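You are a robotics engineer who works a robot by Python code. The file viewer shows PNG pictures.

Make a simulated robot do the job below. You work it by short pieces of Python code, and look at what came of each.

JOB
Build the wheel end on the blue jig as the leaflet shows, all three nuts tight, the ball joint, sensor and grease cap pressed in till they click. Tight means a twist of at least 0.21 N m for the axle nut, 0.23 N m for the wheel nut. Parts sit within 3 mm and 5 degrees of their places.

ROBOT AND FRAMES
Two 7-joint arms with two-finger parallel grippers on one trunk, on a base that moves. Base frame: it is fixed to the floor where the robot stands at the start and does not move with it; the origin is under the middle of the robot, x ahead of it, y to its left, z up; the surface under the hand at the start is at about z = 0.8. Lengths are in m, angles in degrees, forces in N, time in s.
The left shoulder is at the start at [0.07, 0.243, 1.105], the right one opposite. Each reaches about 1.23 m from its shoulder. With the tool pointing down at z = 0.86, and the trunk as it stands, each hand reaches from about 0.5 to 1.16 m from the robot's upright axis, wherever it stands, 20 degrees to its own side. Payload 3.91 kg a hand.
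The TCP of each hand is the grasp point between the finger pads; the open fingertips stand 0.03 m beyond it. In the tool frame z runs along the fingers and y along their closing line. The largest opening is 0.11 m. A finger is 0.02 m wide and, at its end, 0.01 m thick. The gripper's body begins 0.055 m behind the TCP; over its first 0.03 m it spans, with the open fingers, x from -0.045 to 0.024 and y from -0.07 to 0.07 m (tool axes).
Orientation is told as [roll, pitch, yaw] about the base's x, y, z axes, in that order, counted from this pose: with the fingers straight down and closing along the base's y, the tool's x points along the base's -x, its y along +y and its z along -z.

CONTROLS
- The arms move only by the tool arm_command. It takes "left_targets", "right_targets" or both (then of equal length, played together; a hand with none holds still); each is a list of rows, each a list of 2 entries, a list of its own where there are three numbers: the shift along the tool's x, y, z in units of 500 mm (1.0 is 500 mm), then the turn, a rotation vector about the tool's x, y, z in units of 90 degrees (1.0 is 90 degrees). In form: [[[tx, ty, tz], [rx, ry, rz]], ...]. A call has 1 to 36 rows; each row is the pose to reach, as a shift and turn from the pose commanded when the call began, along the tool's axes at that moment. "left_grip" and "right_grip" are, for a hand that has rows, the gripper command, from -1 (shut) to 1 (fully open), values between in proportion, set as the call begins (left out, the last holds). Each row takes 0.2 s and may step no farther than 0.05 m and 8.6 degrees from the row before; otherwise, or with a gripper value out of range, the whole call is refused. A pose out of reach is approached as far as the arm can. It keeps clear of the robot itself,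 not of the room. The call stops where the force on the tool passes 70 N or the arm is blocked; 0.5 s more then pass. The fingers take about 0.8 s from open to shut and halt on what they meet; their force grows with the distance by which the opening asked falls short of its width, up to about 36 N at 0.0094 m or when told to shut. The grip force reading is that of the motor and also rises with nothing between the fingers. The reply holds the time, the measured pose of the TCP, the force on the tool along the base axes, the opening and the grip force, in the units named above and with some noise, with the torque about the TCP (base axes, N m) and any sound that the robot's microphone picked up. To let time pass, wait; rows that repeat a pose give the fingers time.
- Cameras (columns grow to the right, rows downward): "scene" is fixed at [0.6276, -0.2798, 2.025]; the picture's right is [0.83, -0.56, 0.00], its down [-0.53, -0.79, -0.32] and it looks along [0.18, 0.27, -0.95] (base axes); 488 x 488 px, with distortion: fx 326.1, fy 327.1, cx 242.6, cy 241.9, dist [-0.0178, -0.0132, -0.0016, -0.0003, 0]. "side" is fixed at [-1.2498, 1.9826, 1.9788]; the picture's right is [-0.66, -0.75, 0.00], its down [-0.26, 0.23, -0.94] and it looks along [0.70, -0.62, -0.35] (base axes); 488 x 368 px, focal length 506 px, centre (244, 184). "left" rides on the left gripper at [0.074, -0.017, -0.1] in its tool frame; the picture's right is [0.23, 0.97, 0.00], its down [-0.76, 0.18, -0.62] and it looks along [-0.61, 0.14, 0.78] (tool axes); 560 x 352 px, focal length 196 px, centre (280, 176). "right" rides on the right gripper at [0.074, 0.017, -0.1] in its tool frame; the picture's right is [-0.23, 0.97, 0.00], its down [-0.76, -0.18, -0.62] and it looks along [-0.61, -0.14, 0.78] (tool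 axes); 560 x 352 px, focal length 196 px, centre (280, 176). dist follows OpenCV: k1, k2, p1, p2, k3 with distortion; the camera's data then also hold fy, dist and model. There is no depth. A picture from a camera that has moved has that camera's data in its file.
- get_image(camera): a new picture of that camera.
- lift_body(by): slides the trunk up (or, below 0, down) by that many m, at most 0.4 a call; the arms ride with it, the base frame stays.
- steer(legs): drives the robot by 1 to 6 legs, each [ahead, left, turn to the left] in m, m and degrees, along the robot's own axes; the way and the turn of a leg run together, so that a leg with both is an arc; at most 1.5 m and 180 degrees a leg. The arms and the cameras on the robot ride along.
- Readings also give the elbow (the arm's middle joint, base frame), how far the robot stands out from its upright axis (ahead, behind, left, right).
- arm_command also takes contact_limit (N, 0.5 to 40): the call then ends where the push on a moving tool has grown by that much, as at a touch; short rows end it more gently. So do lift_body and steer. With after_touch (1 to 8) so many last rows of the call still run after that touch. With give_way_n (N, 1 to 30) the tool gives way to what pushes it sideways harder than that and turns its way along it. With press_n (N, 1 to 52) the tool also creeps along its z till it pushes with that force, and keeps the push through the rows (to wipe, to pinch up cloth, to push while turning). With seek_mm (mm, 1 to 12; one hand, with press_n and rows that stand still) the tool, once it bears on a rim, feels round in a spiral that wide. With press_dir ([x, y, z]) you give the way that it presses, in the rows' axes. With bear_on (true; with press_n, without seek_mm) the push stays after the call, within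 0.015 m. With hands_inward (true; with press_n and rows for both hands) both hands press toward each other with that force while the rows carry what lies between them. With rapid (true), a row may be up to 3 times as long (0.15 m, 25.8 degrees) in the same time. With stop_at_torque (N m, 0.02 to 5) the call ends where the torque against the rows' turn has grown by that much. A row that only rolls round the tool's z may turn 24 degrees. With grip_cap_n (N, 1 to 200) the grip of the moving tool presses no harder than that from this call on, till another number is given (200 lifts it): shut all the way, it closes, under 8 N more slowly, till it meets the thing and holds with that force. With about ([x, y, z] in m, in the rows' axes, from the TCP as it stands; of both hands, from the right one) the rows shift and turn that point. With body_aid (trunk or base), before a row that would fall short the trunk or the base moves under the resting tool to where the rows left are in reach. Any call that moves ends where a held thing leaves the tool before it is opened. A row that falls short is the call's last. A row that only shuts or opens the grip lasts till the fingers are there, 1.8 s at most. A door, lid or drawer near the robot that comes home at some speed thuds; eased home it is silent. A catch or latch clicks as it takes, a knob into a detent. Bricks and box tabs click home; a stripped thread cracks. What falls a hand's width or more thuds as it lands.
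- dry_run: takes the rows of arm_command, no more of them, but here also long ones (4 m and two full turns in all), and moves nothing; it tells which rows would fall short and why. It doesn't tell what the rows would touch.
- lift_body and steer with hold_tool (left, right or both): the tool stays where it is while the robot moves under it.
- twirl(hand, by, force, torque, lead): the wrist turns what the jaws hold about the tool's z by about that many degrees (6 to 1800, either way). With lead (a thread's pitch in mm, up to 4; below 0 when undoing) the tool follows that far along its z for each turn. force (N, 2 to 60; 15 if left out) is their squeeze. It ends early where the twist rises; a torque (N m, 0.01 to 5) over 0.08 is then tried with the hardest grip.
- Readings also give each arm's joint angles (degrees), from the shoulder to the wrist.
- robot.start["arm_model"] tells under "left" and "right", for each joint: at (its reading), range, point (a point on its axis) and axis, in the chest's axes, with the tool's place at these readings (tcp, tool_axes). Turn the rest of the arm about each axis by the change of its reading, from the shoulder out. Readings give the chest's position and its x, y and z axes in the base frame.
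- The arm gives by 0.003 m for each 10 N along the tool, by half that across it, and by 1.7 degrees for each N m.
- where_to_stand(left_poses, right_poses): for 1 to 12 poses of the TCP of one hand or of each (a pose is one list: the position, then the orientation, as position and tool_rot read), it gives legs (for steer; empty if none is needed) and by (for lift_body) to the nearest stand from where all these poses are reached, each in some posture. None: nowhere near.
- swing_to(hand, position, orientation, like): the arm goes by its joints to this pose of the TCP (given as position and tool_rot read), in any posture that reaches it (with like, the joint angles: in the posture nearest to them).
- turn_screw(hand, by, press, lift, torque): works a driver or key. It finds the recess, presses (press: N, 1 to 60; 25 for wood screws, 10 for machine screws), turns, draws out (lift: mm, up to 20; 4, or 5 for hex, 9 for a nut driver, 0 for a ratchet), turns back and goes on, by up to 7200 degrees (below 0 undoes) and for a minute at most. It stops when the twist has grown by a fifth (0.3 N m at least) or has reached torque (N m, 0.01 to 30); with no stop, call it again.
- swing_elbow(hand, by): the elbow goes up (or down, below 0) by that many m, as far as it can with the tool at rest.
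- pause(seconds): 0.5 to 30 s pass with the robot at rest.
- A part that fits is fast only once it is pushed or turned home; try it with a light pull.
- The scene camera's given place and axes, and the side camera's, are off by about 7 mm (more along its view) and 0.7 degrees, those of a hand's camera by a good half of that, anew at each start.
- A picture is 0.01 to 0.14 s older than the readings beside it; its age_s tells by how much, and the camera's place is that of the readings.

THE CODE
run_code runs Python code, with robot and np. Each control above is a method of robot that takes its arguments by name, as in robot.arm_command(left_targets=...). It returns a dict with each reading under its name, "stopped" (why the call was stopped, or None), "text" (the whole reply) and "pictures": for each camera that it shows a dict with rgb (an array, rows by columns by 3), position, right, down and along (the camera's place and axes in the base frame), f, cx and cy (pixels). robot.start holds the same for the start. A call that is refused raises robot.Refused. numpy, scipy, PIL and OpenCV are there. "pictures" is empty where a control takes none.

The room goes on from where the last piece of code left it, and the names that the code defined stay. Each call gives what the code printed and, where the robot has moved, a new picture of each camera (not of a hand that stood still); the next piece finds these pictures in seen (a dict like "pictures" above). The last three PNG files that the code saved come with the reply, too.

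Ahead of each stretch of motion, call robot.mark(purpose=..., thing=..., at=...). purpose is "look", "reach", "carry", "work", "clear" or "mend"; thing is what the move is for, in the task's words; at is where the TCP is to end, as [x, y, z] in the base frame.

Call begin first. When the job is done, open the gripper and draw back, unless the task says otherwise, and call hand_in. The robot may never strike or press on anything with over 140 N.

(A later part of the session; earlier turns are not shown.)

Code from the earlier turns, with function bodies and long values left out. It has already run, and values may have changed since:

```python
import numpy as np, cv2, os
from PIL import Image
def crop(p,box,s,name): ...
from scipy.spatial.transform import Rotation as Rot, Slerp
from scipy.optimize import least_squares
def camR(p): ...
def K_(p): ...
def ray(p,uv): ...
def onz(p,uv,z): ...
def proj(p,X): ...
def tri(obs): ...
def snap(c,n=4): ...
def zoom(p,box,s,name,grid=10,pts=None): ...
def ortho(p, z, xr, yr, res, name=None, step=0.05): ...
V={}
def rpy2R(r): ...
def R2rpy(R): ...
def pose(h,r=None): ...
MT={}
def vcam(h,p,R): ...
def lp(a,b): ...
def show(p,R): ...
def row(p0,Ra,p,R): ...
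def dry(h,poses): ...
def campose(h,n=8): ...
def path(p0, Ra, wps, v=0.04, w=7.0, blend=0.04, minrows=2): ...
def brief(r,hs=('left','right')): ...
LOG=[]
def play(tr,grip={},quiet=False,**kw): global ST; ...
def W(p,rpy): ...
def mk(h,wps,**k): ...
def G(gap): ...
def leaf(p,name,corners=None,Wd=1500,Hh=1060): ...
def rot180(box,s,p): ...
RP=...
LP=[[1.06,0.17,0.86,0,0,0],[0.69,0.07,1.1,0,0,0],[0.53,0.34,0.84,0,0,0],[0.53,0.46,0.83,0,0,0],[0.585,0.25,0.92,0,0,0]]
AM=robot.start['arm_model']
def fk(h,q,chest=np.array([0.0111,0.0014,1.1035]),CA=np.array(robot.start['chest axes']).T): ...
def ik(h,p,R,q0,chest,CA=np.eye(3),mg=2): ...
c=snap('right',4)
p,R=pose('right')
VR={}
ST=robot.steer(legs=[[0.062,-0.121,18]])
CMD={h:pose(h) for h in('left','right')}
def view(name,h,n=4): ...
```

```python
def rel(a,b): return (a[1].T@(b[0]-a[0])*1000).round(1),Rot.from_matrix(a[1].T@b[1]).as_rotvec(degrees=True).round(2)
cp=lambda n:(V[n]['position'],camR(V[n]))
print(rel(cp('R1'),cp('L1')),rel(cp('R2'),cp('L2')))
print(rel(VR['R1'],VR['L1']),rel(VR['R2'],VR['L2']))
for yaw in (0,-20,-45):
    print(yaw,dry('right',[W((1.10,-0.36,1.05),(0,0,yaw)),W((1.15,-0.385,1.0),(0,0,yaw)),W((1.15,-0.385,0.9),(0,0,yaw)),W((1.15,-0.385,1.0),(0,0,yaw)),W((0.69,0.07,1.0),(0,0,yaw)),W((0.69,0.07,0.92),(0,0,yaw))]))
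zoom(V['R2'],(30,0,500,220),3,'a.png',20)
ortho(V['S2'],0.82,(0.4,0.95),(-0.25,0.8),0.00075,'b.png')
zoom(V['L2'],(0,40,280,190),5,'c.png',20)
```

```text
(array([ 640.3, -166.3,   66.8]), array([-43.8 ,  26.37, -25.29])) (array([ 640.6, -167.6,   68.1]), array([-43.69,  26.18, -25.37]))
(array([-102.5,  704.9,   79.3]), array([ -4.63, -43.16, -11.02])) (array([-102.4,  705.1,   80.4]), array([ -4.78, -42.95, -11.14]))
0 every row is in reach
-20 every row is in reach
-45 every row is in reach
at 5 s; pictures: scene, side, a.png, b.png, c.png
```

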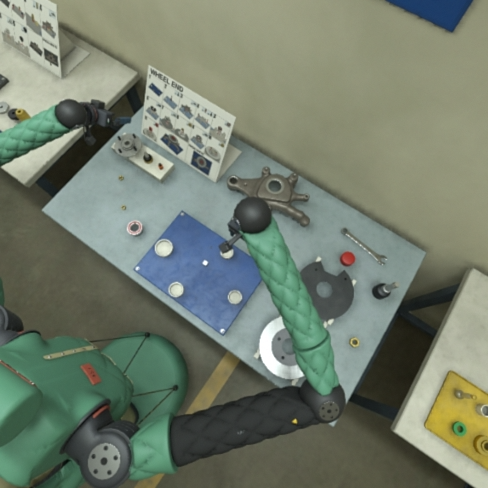

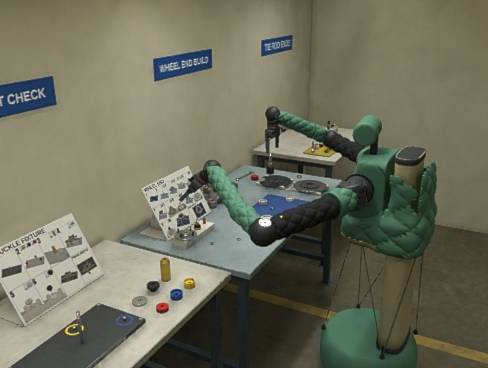

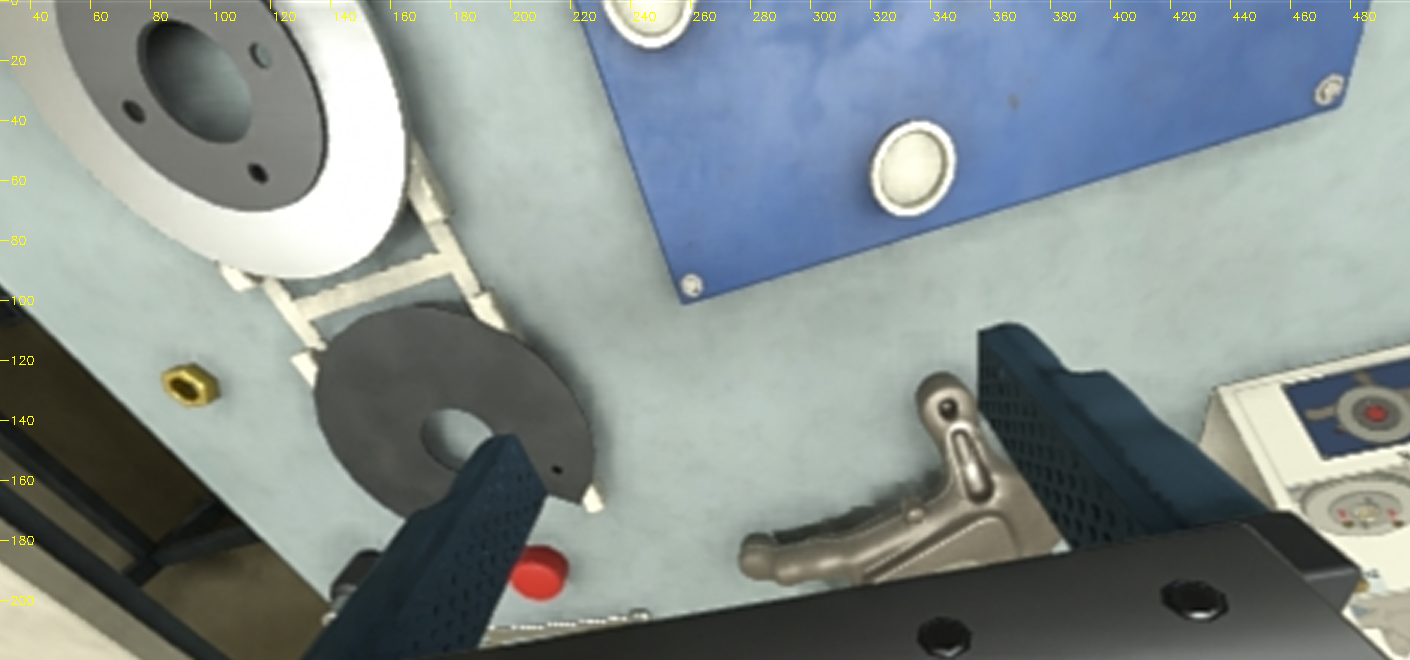

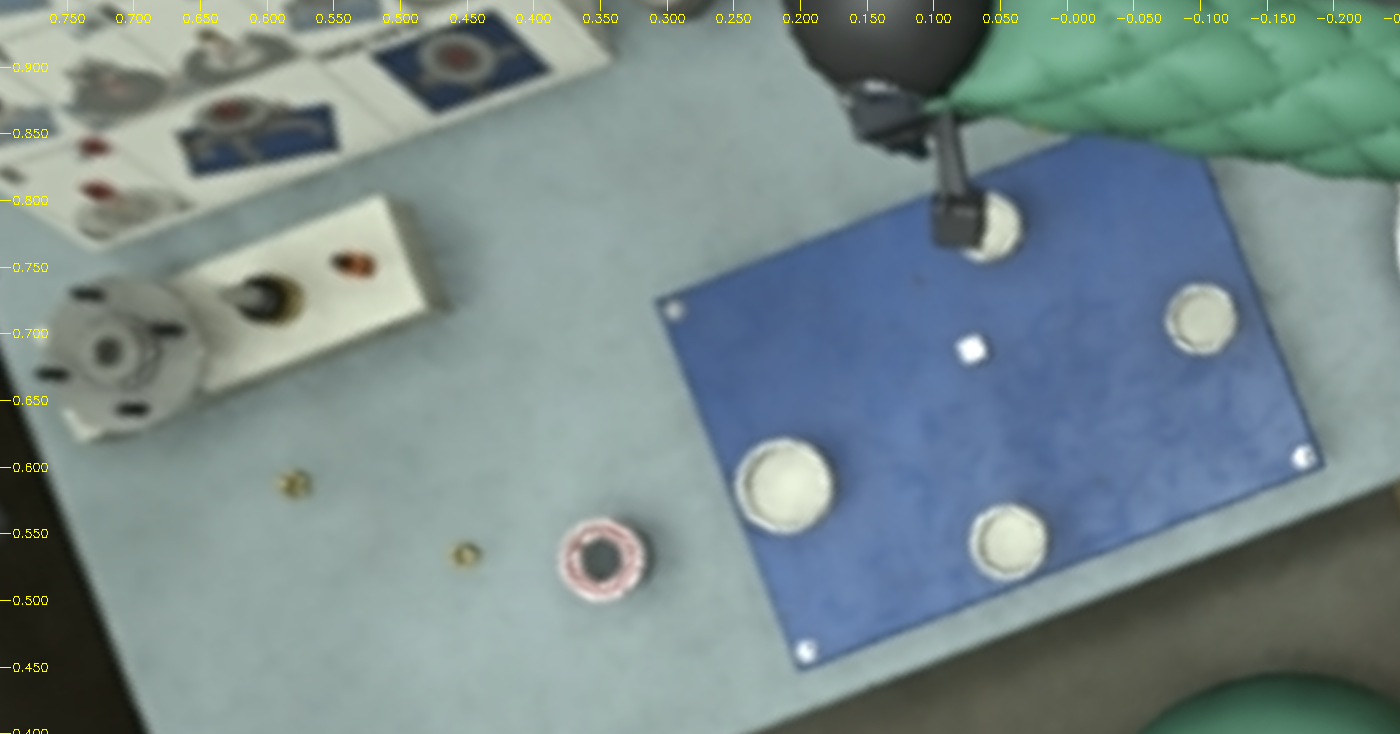

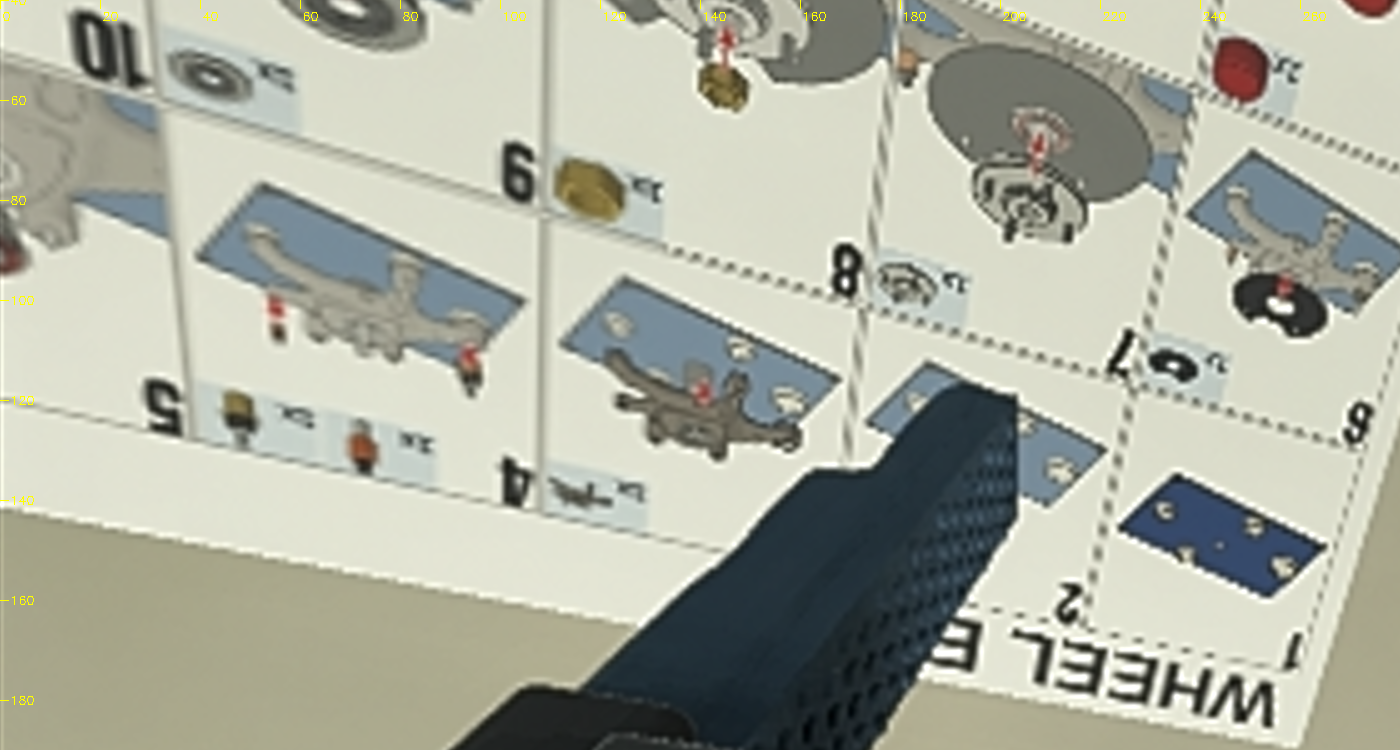

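```python
robot.mark(purpose='reach',thing='axle',at=[1.09,-0.35,1.04])
r=play({'right':mk('right',[W((1.09,-0.35,1.04),(0,0,-20))]),'left':mk('left',[W((0.70,0.33,1.04),(0,0,-25))])})
view('L3','left');view('R3','right');view('S3','scene',8);view('D3','side',8)
zoom(V['R3'],(100,0,500,220),3.5,'a.png',20)
zoom(V['L3'],(0,0,560,200),2.7,'b.png',20)
```

```text
t=8.2 stopped=None
 right p=[1.0876, -0.3493, 1.0409] rpy=[-0.2, -0.2, -20.0] F=[-0.5, 0.2, 0.4] T=[0.0, 0.01, -0.03] gap=0.11 gf=0.0
   q=[97.3, 56.7, -85.8, 76.2, -88.9, 100.5, -121.9] elbow=[0.6697, -0.6241, 1.1433]
 left p=[0.6997, 0.3309, 1.0408] rpy=[0.0, 0.2, -25.0] F=[-1.4, -0.3, -0.5] T=[-0.02, -0.01, 0.0] gap=0.1098 gf=0.1
   q=[90.0, 49.4, -74.7, 110.0, 94.9, -104.2, 17.8] elbow=[0.3059, 0.6287, 1.1095]
 left joints allow a turn about the tool's z of: [180.0, -150.0] | right joints allow a turn about the tool's z of: [290.0, -40.0]
   meas-cmd right [-2.4  0.7  0.9] [-0.26 -0.12 -0.  ]
   meas-cmd left [-0.3  0.9  0.8] [0.08 0.18 0.  ]
L3 mount [ 73.6 -18.2 -99.7] [-0.1  -0.13  0.  ]
R3 mount [  73.2   17.8 -100.8] [-0.16  0.29  0.03]
at 8 s; pictures: scene, right, left, side, a.png, b.png
```

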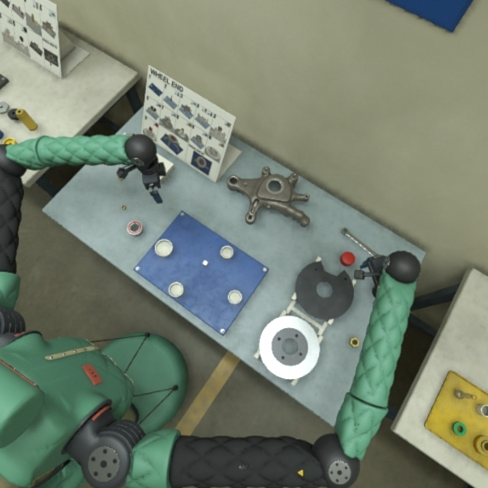

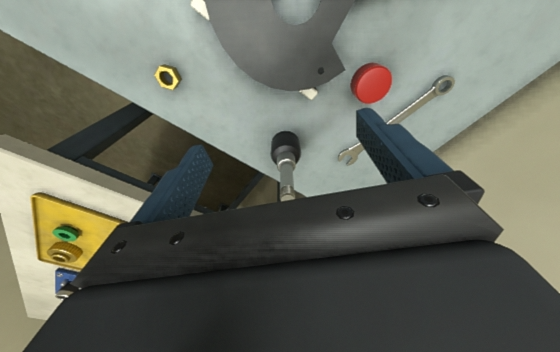

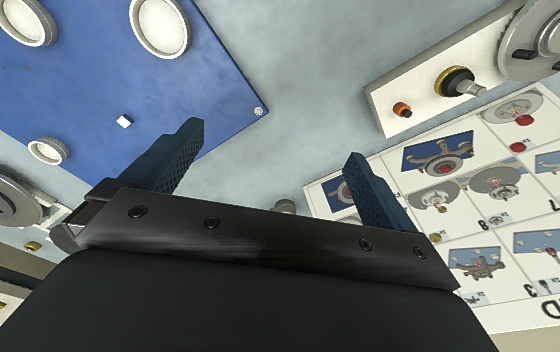

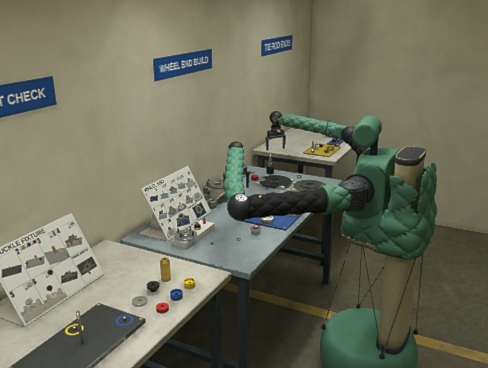

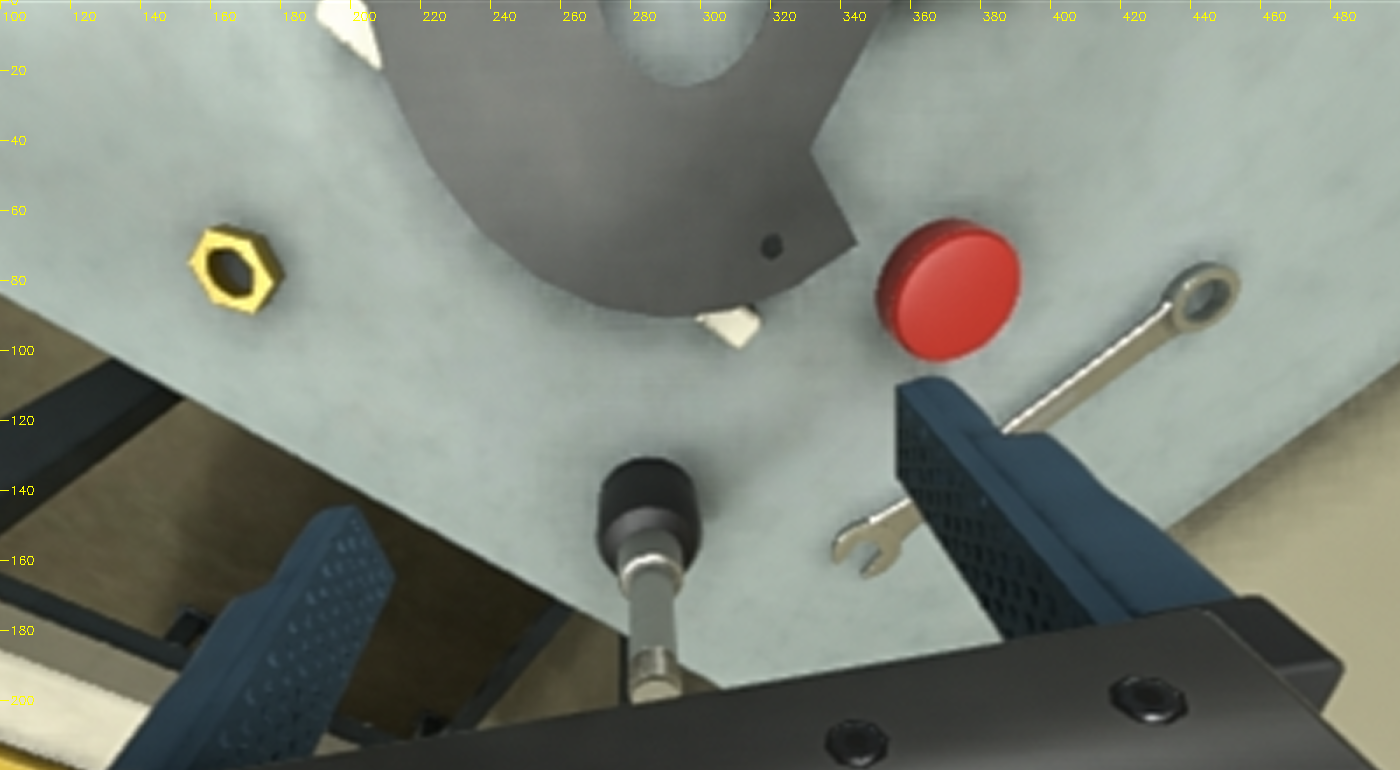

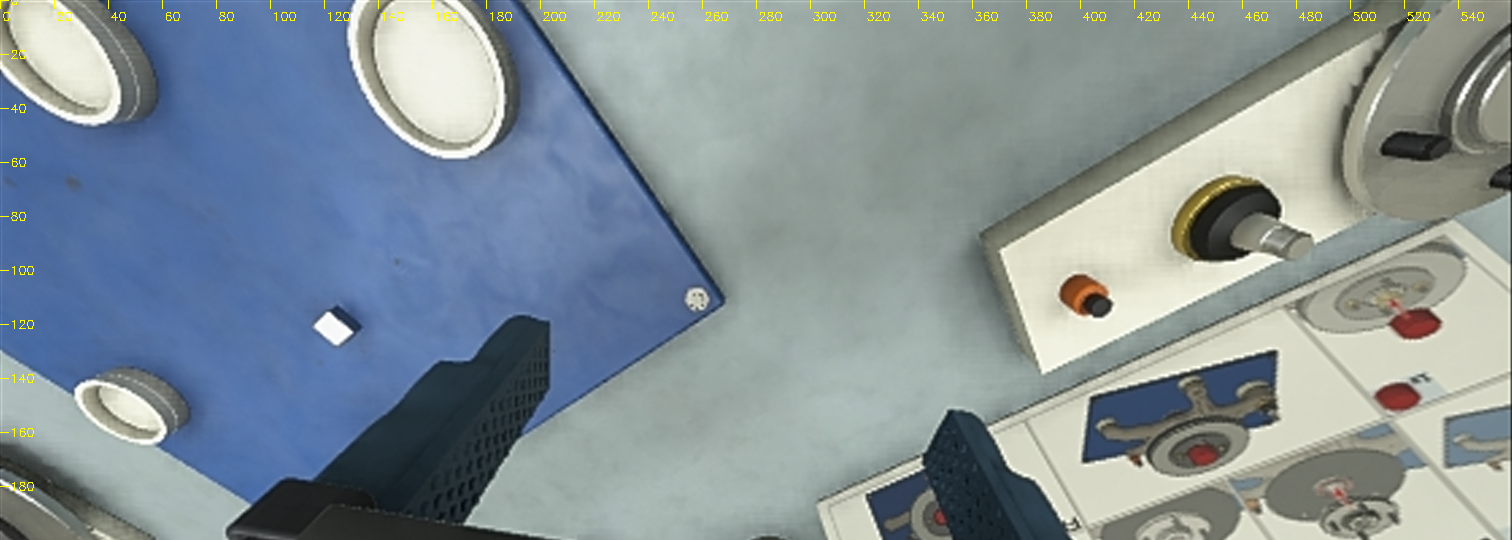

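```python
def gray(p): return cv2.cvtColor(p['rgb'],cv2.COLOR_RGB2GRAY).astype(np.float32)
def samp(img,uv):
    from scipy.ndimage import map_coordinates
    return map_coordinates(img,[uv[:,1],uv[:,0]],order=3,mode='constant',cval=np.nan,prefilter=True) 
from scipy.ndimage import map_coordinates
def circ(p,X0,r,pol,band=0.004,arcs=None,ch=None,fixr=False,it=3,n=72):
    # circle in a level plane; pol=+1 inside brighter, -1 inside darker, 0 any
    img=gray(p) if ch is None else (p['rgb'].astype(np.float32)@np.array(ch,np.float32))
    X=np.array(X0,float);H,Wd=img.shape
    th=np.linspace(0,2*np.pi,n,endpoint=False)
    if arcs: th=np.concatenate([np.radians(np.linspace(a,b,max(4,int(abs(b-a)/360*n)))) for a,b in arcs])
    for k in range(it):
        b=band if k==0 else band*0.6
        rs=np.linspace(max(r-b,1e-4),r+b,41)
        Q=X+np.stack([np.cos(th)[:,None]*rs,np.sin(th)[:,None]*rs,0*th[:,None]*rs],-1)
        uv=proj(p,Q.reshape(-1,3)); ok=((uv[:,0]>1)&(uv[:,0]<Wd-2)&(uv[:,1]>1)&(uv[:,1]<H-2)).reshape(len(th),-1).all(1)
        I=map_coordinates(img,[uv[:,1],uv[:,0]],order=3,mode='nearest').reshape(len(th),-1)
        g=-np.gradient(I,axis=1); g=np.abs(g) if pol==0 else g*pol
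        j=g.argmax(1); ok&=(j>0)&(j<40)
        if ok.sum()<6: return None
        E=Q[np.arange(len(th)),j][ok,:2]
        s=least_squares(lambda v:np.linalg.norm(E-v[:2],axis=1)-(r if fixr else v[2]),[X[0],X[1],r],loss='soft_l1',f_scale=0.0003,x_scale=0.001)
        X[:2]=s.x[:2]; r=r if fixr else s.x[2]
    return dict(X=X,r=r,uv=proj(p,X)[0],rms=np.median(np.abs(s.fun)),n=len(E),E=np.c_[E,np.full(len(E),X[2])])
def ring(X,r,n=48):
    t=np.linspace(0,2*np.pi,n,endpoint=False);return np.array(X)+np.c_[r*np.cos(t),r*np.sin(t),0*t]
def gallery(items,name,half=12,s=8,cols=7):
    T=[]
    for it in items:
        lab,p,uv=it[:3];u,v=int(round(uv[0])),int(round(uv[1]))
        o=zoom(p,(u-half,v-half,u+half,v+half),s,None,0,pts=it[3] if len(it)>3 else [uv])
        cv2.putText(o,'%s %d,%d'%(lab,u-half,v-half),(2,12),0,0.42,(255,255,0),1);cv2.rectangle(o,(0,0),(o.shape[1]-1,o.shape[0]-1),(0,0,0),1);T.append(o)
    while len(T)%cols: T.append(np.zeros_like(T[0]))
    Image.fromarray(np.vstack([np.hstack(T[i:i+cols]) for i in range(0,len(T),cols)])).save(name)
OB={ # landmark: {view: pixel}
 'sFL':{'S3':(181.9,213.6),'L0':(201.8,57.5),'L3':(258,110.5),'R2':(473,30),'R1':(551.5,2.5)},
 'sFR':{'S3':(264.3,269),'L0':(6,90),'R1':(330.9,129),'R2':(260.5,95)},
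 'cFL':{'S3':(181.6,209.8),'L0':(212,63.8),'L3':(268,112),'R2':(476.5,35.5)},
 'cFR':{'S3':(268.5,268.7),'R1':(328.3,135.2),'R2':(257.3,101)},
 'spot':{'S3':(210.6,246.7),'L0':(92.5,43.5),'L3':(27,68),'R1':(428.3,47.7),'R2':(368,34)},
 'peg':{'S3':(204.8,262.4),'L3':(123.3,121.7),'R1':(411.7,19.2)},
 'shR':{'S3':(345,278.3),'R3':(320.3,70.5)},
 'shL':{'S3':(315.7,269.2),'R1':(297.3,188.3),'R2':(215.5,156.3)},
 'anut':{'S3':(354.3,341.9),'R3':(165.5,78),'R2':(91.3,128.5)},
 'span':{'S3':(344.3,230.3),'R3':(443.5,85),'L0':(62,206.5)},
 'sens':{'S3':(159.8,165),'L0':(315.7,112),'L3':(407,113.3)},
 'rackFR':{'S3':(173.6,163.6),'L0':(299.8,130.3),'L3':(386,138.5)},
 'rackNR':{'S3':(160.8,179.5),'L0':(296.3,84.8),'L3':(370.3,92.5)},
 'lfBR':{'S3':(215.6,181.8),'L0':(224.6,150),'L3':(303,185.5),'R1':(521,105.5),'R2':(435,129.5)},
 'ktie':{'S3':(249.7,216.5),'L0':(120.5,145),'R2':(346,135.5)},
 'kball':{'S3':(232.8,180.2),'L0':(197.5,174.5),'R1':(501.5,140)},
}
for k in('sens','rackFR','rackNR'): OB[k]['S2']=OB[k].pop('S3')
it=[(k+' '+v,V[v],uv) for k in OB for v,uv in OB[k].items()]
gallery(it[:28],'a.png');gallery(it[28:],'b.png')
its=[]
for h,v in(('left','L3'),('right','R3')):
    p,R=VR[v]
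    for sy in(-1,1):
        X=[p+R@np.array([sx*0.01,sy*0.055,0.03]) for sx in(-1,1)];u=proj(V[v],X);its.append((v,V[v],u.mean(0),u))
gallery(its,'c.png',half=22,s=8,cols=4)
```

```text
at 8 s; pictures: a.png, b.png, c.png
```

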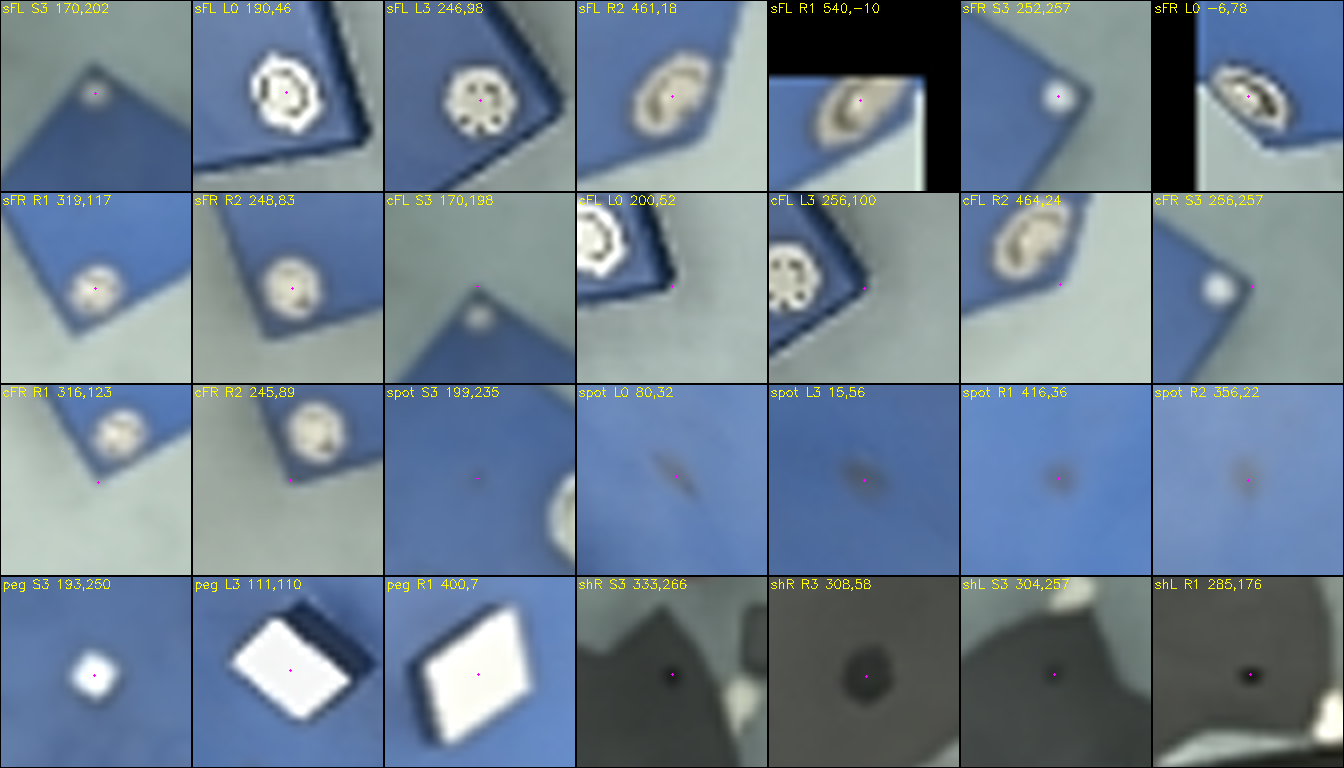

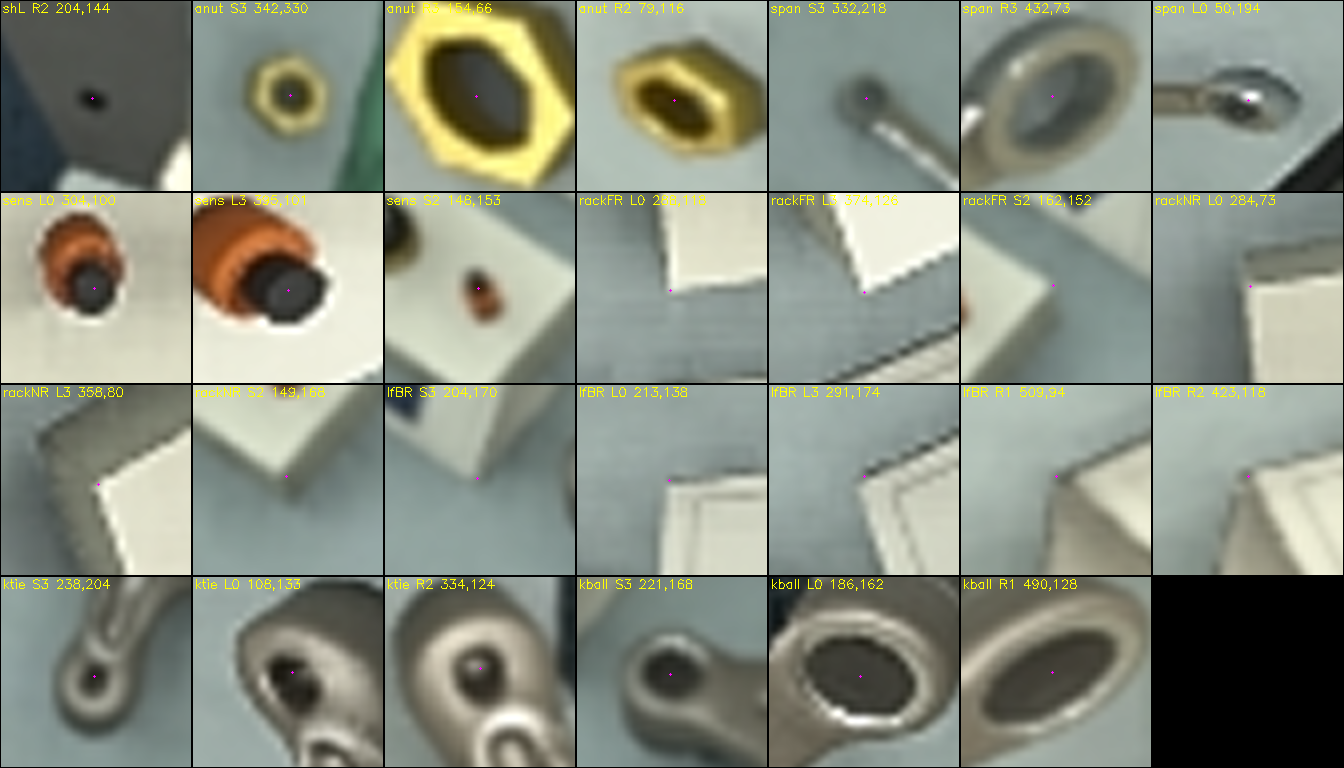

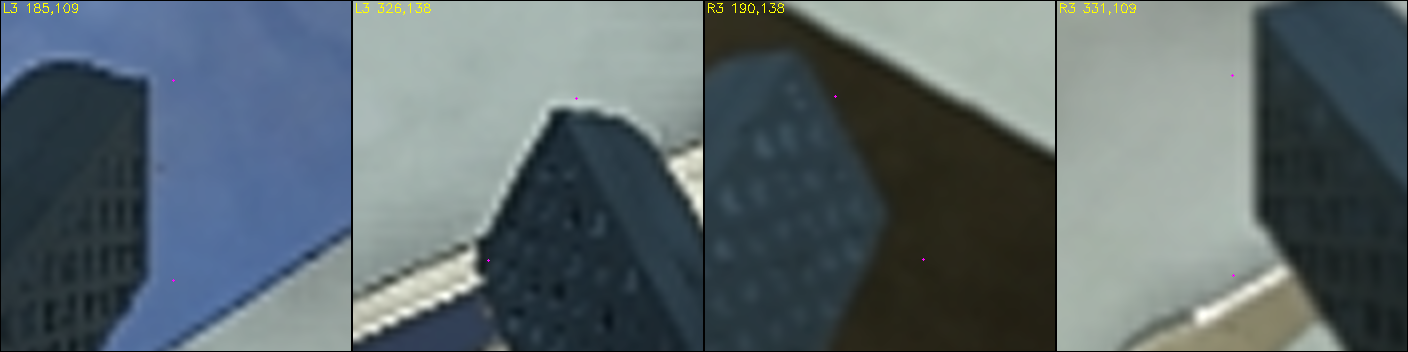

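```python
del OB['cFL']['L0'],OB['cFL']['L3'],OB['sFL']['R1'],OB['span']['L0'],OB['lfBR'],OB['ktie'],OB['kball']['S3']
OB['sFR']['L0']=(6.3,90.2);OB['sens']['S2']=(159.5,164.0);OB['sens']['L0']=(315.4,112.1);OB['sens']['L3']=(406.8,113.3)
OB['peg']['L3']=(123.3,121.6);OB['peg']['R1']=(411.6,19.4);OB['rackFR']['S2']=(173.5,163.6);OB['rackNR']['S2']=(160.3,178.8)
OB['shR']['R3']=(320.4,70.3);OB['anut']['R3']=(165.7,78);OB['kball']['L0']=(197.4,174.4);OB['kball']['R1']=(501.3,140.6)
OB['cFL']['S3']=(181.7,209.9);OB['cFR']['R2']=(257.8,101.5)
FO={'left':[((1,-1),(203.5,118.75)),((-1,-1),(203.5,143.75)),((1,1),(351.6,151.6)),((-1,1),(341.5,169.5))],
    'right':[((1,-1),(201.9,144.3)),((-1,-1),(213,164.75)),((1,1),(356,110)),((-1,1),(356,136.25))]}
def hand_of(v): return {'L':'left','R':'right','S':'scene','D':'side'}[v[0]]
NOM={}
for h in('left','right'):
    vs=[v for v in VR if hand_of(v)==h]
    NOM[h]=(np.array([0.0735,-0.0175 if h=='left' else 0.0175,-0.1]),Rot.from_matrix([VR[v][1].T@camR(V[v]) for v in vs]).mean().as_matrix())
def toolcam(v):
    h=hand_of(v);R=camR(V[v])@NOM[h][1].T;R=Rot.from_matrix(R).as_matrix();return V[v]['position']-R@NOM[h][0],R
WC=0.5
def tool0(v):
    a=toolcam(v);b=VR[v];return WC*a[0]+(1-WC)*b[0],Rot.from_matrix([a[1],b[1]]).mean(weights=[WC,1-WC]).as_matrix()
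CAL={h:np.zeros(6) for h in('left','right','scene','side')};DV={};LM={};FP=np.zeros(3)
rv=lambda x:Rot.from_rotvec(np.radians(x)).as_matrix()
def tool(v,dv=None):
    p,R=tool0(v);d=DV.get(v,np.zeros(6)) if dv is None else dv
    return p+d[:3]/1000,rv(d[3:])@R
def mount(h,c=None):
    c=CAL[h] if c is None else c
    return NOM[h][0]+c[:3]/1000,NOM[h][1]@rv(c[3:])
def C(v,c=None,dv=None):
    h=hand_of(v);q=dict(V[v]);c=CAL[h] if c is None else c
    if h in NOM:
        p,R=tool(v,dv);t,Rc=mount(h,c);q['position']=p+R@t;Wm=R@Rc
    else:
        Wm=camR(q);q['position']=q['position']+Wm@c[:3]/1000;Wm=Wm@rv(c[3:])
    q['right'],q['down'],q['along']=Wm.T;return q
def toolview(h,img=None,c=None):
    t,Rc=mount(h,c);return dict(position=t,right=Rc[:,0],down=Rc[:,1],along=Rc[:,2],f=196.2,cx=280.,cy=176.,rgb=img)
def fproj(p,X):
    c=(X-p['position'])@camR(p);x=c[:,0]/c[:,2];y=c[:,1]/c[:,2]
    if 'dist' in p:
        k1,k2,p1,p2,k3=p['dist'];r2=x*x+y*y;q=1+k1*r2+k2*r2*r2
        x,y=x*q+2*p1*x*y+p2*(r2+2*x*x),y*q+p1*(r2+2*y*y)+2*p2*x*y
    return np.c_[x*p['f']+p['cx'],y*p.get('fy',p['f'])+p['cy']]
SAMEZ=[];KNOWN={}
def BA(verbose=True):
    global FP
    names=[k for k in OB if len(OB[k])>=2];views=sorted({v for k in names for v in OB[k]});hv=[v for v in views if v[0] in'LR']
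    for k in names:
        if k not in LM: LM[k]=tri([(C(v),np.array(u)) for v,u in OB[k].items()])[0]
    cams=list(CAL);x0=np.r_[np.concatenate([CAL[h] for h in cams]),FP,np.concatenate([DV.get(v,np.zeros(6)) for v in hv]),np.concatenate([LM[k]*1000 for k in names])]
    idx={v:[i for i,k in enumerate(names) if v in OB[k]] for v in views};uv={v:np.array([OB[names[i]][v] for i in idx[v]]) for v in views}
    T0={v:tool0(v) for v in hv};o=27+6*len(hv)
    def un(x): return {h:x[6*i:6*i+6] for i,h in enumerate(cams)},x[24:27],{v:x[27+6*i:33+6*i] for i,v in enumerate(hv)},x[o:].reshape(-1,3)/1000
    def f(x,rep=False):
        c,fp,dv,X=un(x);res=[];mm={h:mount(h,c[h]) for h in NOM}
        for v in views:
            h=hand_of(v)
            if h in NOM:
                R=rv(dv[v][3:])@T0[v][1];Wm=R@mm[h][1];q=dict(position=T0[v][0]+dv[v][:3]/1000+R@mm[h][0],right=Wm[:,0],down=Wm[:,1],along=Wm[:,2],f=196.2,cx=280.,cy=176.)
            else: q=C(v,c[h])
            e=fproj(q,X[idx[v]])-uv[v];res.append(e.ravel()/0.3)
            if rep:
                for i,ee in zip(idx[v],e):
                    if np.linalg.norm(ee)>0.7: print('  big',v,names[i],ee.round(1))
        for h in FO:
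            Xf=np.array([[s[0]*(0.01+fp[0]/1000),s[1]*(0.055+fp[1]/1000),0.03+fp[2]/1000] for s,u in FO[h]])
            e=fproj(toolview(h,None,c[h]),Xf)-np.array([u for s,u in FO[h]]);res.append(e.ravel()/0.5)
            if rep: print('finger',h,e.round(1).tolist())
            res.append(c[h]/[3,3,3,.4,.4,.4])
        res+= [c['scene']/[6,6,12,.6,.6,.6],c['side']/[6,6,12,.6,.6,.6],fp/[1,0.5,1.5]]
        res+=[dv[v]/[.6,.6,.6,.1,.1,.1] for v in hv]
        for grp in SAMEZ:
            z=X[[names.index(k) for k in grp if k in names],2];res.append((z-z.mean())/0.0002)
        for k,(Xk,sg) in KNOWN.items():
            if k in names: res.append((X[names.index(k)]-Xk)/sg)
        return np.concatenate(res)
    s=least_squares(f,x0,loss='soft_l1',f_scale=1.5,max_nfev=40)
    c,FP,dv,X=un(s.x);CAL.update(c);DV.update(dv);LM.update(dict(zip(names,X)))
    sd=np.sqrt(np.diag(np.linalg.pinv(s.jac.T@s.jac)))
    f(s.x,True)
    for i,h in enumerate(cams): print(h,c[h].round(2),'+-',sd[6*i:6*i+6].round(2))
    print('fp',FP.round(2),'cost',round(s.cost,1))
    if verbose:
        for v in hv: print(v,dv[v].round(2),'cam-read',((toolcam(v)[0]-VR[v][0])*1000).round(1))
        for i,k in enumerate(names): print(k,X[i].round(4),sd[o+3*i:o+3*i+3].round(1))
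SAMEZ=[['sFL','sFR'],['cFL','cFR','spot'],['shR','shL'],['rackFR','rackNR']]
BA()
```

```text
big L0 sFL [ 0.9 -0. ]
  big L3 sFL [-2.1 -0.6]
  big L3 spot [135.3  74.3]
  big R1 shL [-0.3 -1.3]
  big R2 shL [2.8 0.1]
  big R2 anut [-0.1  1.3]
  big S2 rackNR [-0.5 -0.6]
  big S3 cFL [0.5 0.7]
  big S3 shL [1.2 0.1]
  big S3 span [-0.1 -2. ]
finger left [[0.2, 0.5], [0.3, -0.4], [-0.1, -0.6], [-0.2, 1.2]]
finger right [[-0.2, 0.2], [-0.1, 0.6], [-0.1, 0.0], [-0.2, -0.4]]
left [ 0.58  1.96 -3.71  1.35 -0.24 -0.04] +- [1.86 0.79 2.31 0.46 0.2  0.17]
right [-6.66 -1.65 -0.96  1.14  0.43  0.2 ] +- [1.63 0.67 2.25 0.35 0.19 0.14]
scene [  2.72   3.36 -16.05  -0.02   0.32  -0.25] +- [5.62 5.55 3.42 0.25 0.25 0.13]
side [ 0.  0. -0.  0.  0.  0.] +- [ 6.   6.  12.   0.6  0.6  0.6]
fp [-0.06  2.57  3.45] cost 1152.4
L0 [-0.36 -0.53  0.11 -0.24  0.02  0.02] cam-read [1.3 0.5 0.5]
L3 [-0.15  0.26  0.36  0.12 -0.   -0.02] cam-read [-0.3 -0.6 -0.1]
R1 [ 0.63  0.4   0.07  0.04 -0.04  0.  ] cam-read [ 0.8  0.3 -1.8]
R2 [-0.37  0.85  0.12  0.02  0.04  0.07] cam-read [ 0.4  0.8 -0.7]
R3 [-0.36  0.29 -0.44  0.02  0.04 -0.11] cam-read [0.2 0.3 0.6]
sFL [0.7234 0.2864 0.8209] [2.4 1.4 3.3]
sFR [ 0.867  -0.0874  0.8209] [2.7 1.1 3.3]
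cFL [0.7293 0.2978 0.8205] [2.6 1.6 3.1]
cFR [ 0.8815 -0.0936  0.8205] [2.7 1.2 3.1]
spot [0.745  0.1015 0.8204] [2.3 0.9 3.1]
peg [0.6938 0.062  0.8239] [2.1 1.3 3. ]
shR [ 1.1132 -0.2863  0.796 ] [ 3.   1.7 10.6]
shL [ 1.0454 -0.1982  0.7961] [ 6.2  1.9 10.6]
anut [ 0.9885 -0.4903  0.8095] [1.9 2.1 4. ]
span [ 1.2475 -0.123   0.7898] [ 8.4  7.  12.6]
sens [0.7511 0.4956 0.8843] [3.  2.1 5. ]
rackFR [0.8008 0.485  0.857 ] [3.6 1.9 5. ]
rackNR [0.7222 0.4554 0.857 ] [2.7 1.4 5. ]
kball [0.9653 0.2826 0.8527] [3.2 1.1 3.5]
at 8 s; pictures: none, as the robot has not moved
```

```python
del OB['spot']['L3']
for h in CAL: CAL[h]=np.zeros(6)
DV.clear();LM.clear();FP=np.zeros(3)
BA()
```

```text
big R1 shL [-0.4 -0.9]
  big R2 shL [1.8 0.1]
  big S3 shL [1.3 0.1]
  big S3 span [-0.2 -1.3]
finger left [[0.2, 0.6], [0.3, -0.3], [-0.1, -0.6], [-0.2, 1.1]]
finger right [[-0.2, 0.1], [-0.0, 0.5], [0.0, 0.0], [-0.1, -0.4]]
left [ 0.78  1.98 -2.13  0.79 -0.28 -0.07] +- [1.56 0.64 1.97 0.36 0.17 0.14]
right [-6.46 -1.21  0.58  0.53  0.3   0.2 ] +- [1.36 0.59 1.93 0.27 0.17 0.12]
scene [  2.96   3.75 -15.46   0.02   0.51  -0.18] +- [5.62 5.52 2.97 0.24 0.24 0.12]
side [-0.  0.  0.  0.  0.  0.] +- [ 6.   6.  12.   0.6  0.6  0.6]
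fp [-0.19  1.67  2.14] cost 59.6
L0 [-0.28 -0.35 -0.45 -0.08 -0.01  0.05] cam-read [1.3 0.5 0.5]
L3 [-0.59  0.08  0.79  0.05  0.04 -0.06] cam-read [-0.3 -0.6 -0.1]
R1 [ 0.29  0.24  0.    0.02  0.   -0.01] cam-read [ 0.8  0.3 -1.8]
R2 [-0.28  0.23  0.13  0.02  0.04  0.04] cam-read [ 0.4  0.8 -0.7]
R3 [ 0.06  0.11 -0.5   0.01 -0.01 -0.07] cam-read [0.2 0.3 0.6]
sFL [0.7278 0.2866 0.8173] [1.8 0.9 2.8]
sFR [ 0.8724 -0.0884  0.8172] [2.  1.  2.8]
cFL [0.7343 0.3006 0.8149] [1.9 1.3 2.7]
cFR [ 0.8879 -0.0949  0.8148] [2.  1.  2.7]
spot [0.7499 0.1018 0.8149] [1.7 0.8 2.6]
peg [0.6971 0.0592 0.8236] [1.6 1.  2.7]
shR [ 1.1149 -0.2891  0.8012] [2.7 1.4 9.2]
shL [ 1.048  -0.2009  0.8012] [5.8 1.9 9.2]
anut [ 0.9915 -0.4938  0.807 ] [1.6 1.7 3.5]
span [ 1.2476 -0.1284  0.7941] [ 7.2  5.8 10.9]
sens [0.7567 0.4989 0.8759] [2.3 1.8 4.2]
rackFR [0.8078 0.4879 0.8485] [2.6 1.5 3.9]
rackNR [0.7271 0.4574 0.8485] [2.  1.2 3.9]
kball [0.9715 0.2831 0.8501] [2.4 1.  3.2]
at 8 s; pictures: none, as the robot has not moved
```

```python
its=[]
def addc(k,X0,r,pol,views,band=0.005,half=26,**kw):
    for v in views:
        c=circ(C(v),X0,r,pol,band,**kw)
        if c is None: print(k,v,'none');continue
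        OB.setdefault(k,{})[v]=tuple(c['uv']);print(k,v,c['X'].round(4),round(c['r'],4),'rms',round(c['rms']*1000,2),c['n'])
        its.append((k+' '+v,V[v],c['uv'],np.vstack([proj(C(v),c['E']),c['uv']])))
Sc=C('S3')
cups={'cupF':((226.4,251.8),0.0265),'cupR':((235,297.3),0.0265),'cupN':((175.7,289.2),0.029),'cupL':((163.5,247.4),0.036)}
cv_={'cupF':['S3','L0','R1','R2'],'cupR':['S3','R1','L3','R2'],'cupN':['S3','L3'],'cupL':['S3','L3']}
for k,(uv,r) in cups.items(): addc(k,onz(Sc,uv,0.838),r,1,cv_[k],band=0.004,ch=[1,0,0])
addc('cap',onz(Sc,(347.5,258),0.83),0.025,1,['S3','R3'],ch=[1,-0.3,-0.3])
gallery(its,'a.png',half=34,s=4,cols=5)
a=zoom(V['S3'],(255,250,365,385),6,None);b=zoom(V['R1'],(150,65,260,200),6,None)
Image.fromarray(np.hstack([a,b])).save('b.png')
```

```text
cupF S3 [0.7874 0.0458 0.838 ] 0.0256 rms 0.35 72
cupF L0 [0.7872 0.048  0.838 ] 0.0244 rms 0.15 72
cupF R1 [0.7876 0.0446 0.838 ] 0.0248 rms 0.24 72
cupF R2 [0.7884 0.0445 0.838 ] 0.0247 rms 0.12 72
cupR S3 [ 0.7181 -0.1157  0.838 ] 0.026 rms 0.23 72
cupR R1 [ 0.7184 -0.1151  0.838 ] 0.0252 rms 0.12 72
cupR L3 [ 0.7186 -0.1174  0.838 ] 0.0264 rms 0.65 51
cupR R2 [ 0.7197 -0.1149  0.838 ] 0.025 rms 0.11 29
cupN S3 [0.551  0.0281 0.838 ] 0.0281 rms 0.23 72
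cupN L3 [0.5536 0.0339 0.838 ] 0.0268 rms 0.15 39
cupL S3 [0.5935 0.1953 0.838 ] 0.035 rms 0.37 72
cupL L3 [0.5932 0.1962 0.838 ] 0.037 rms 0.71 43
cap S3 [ 1.1646 -0.2336  0.83  ] 0.0237 rms 0.43 72
cap R3 [ 1.1695 -0.2337  0.83  ] 0.0252 rms 0.37 69
at 8 s; pictures: a.png, b.png
```

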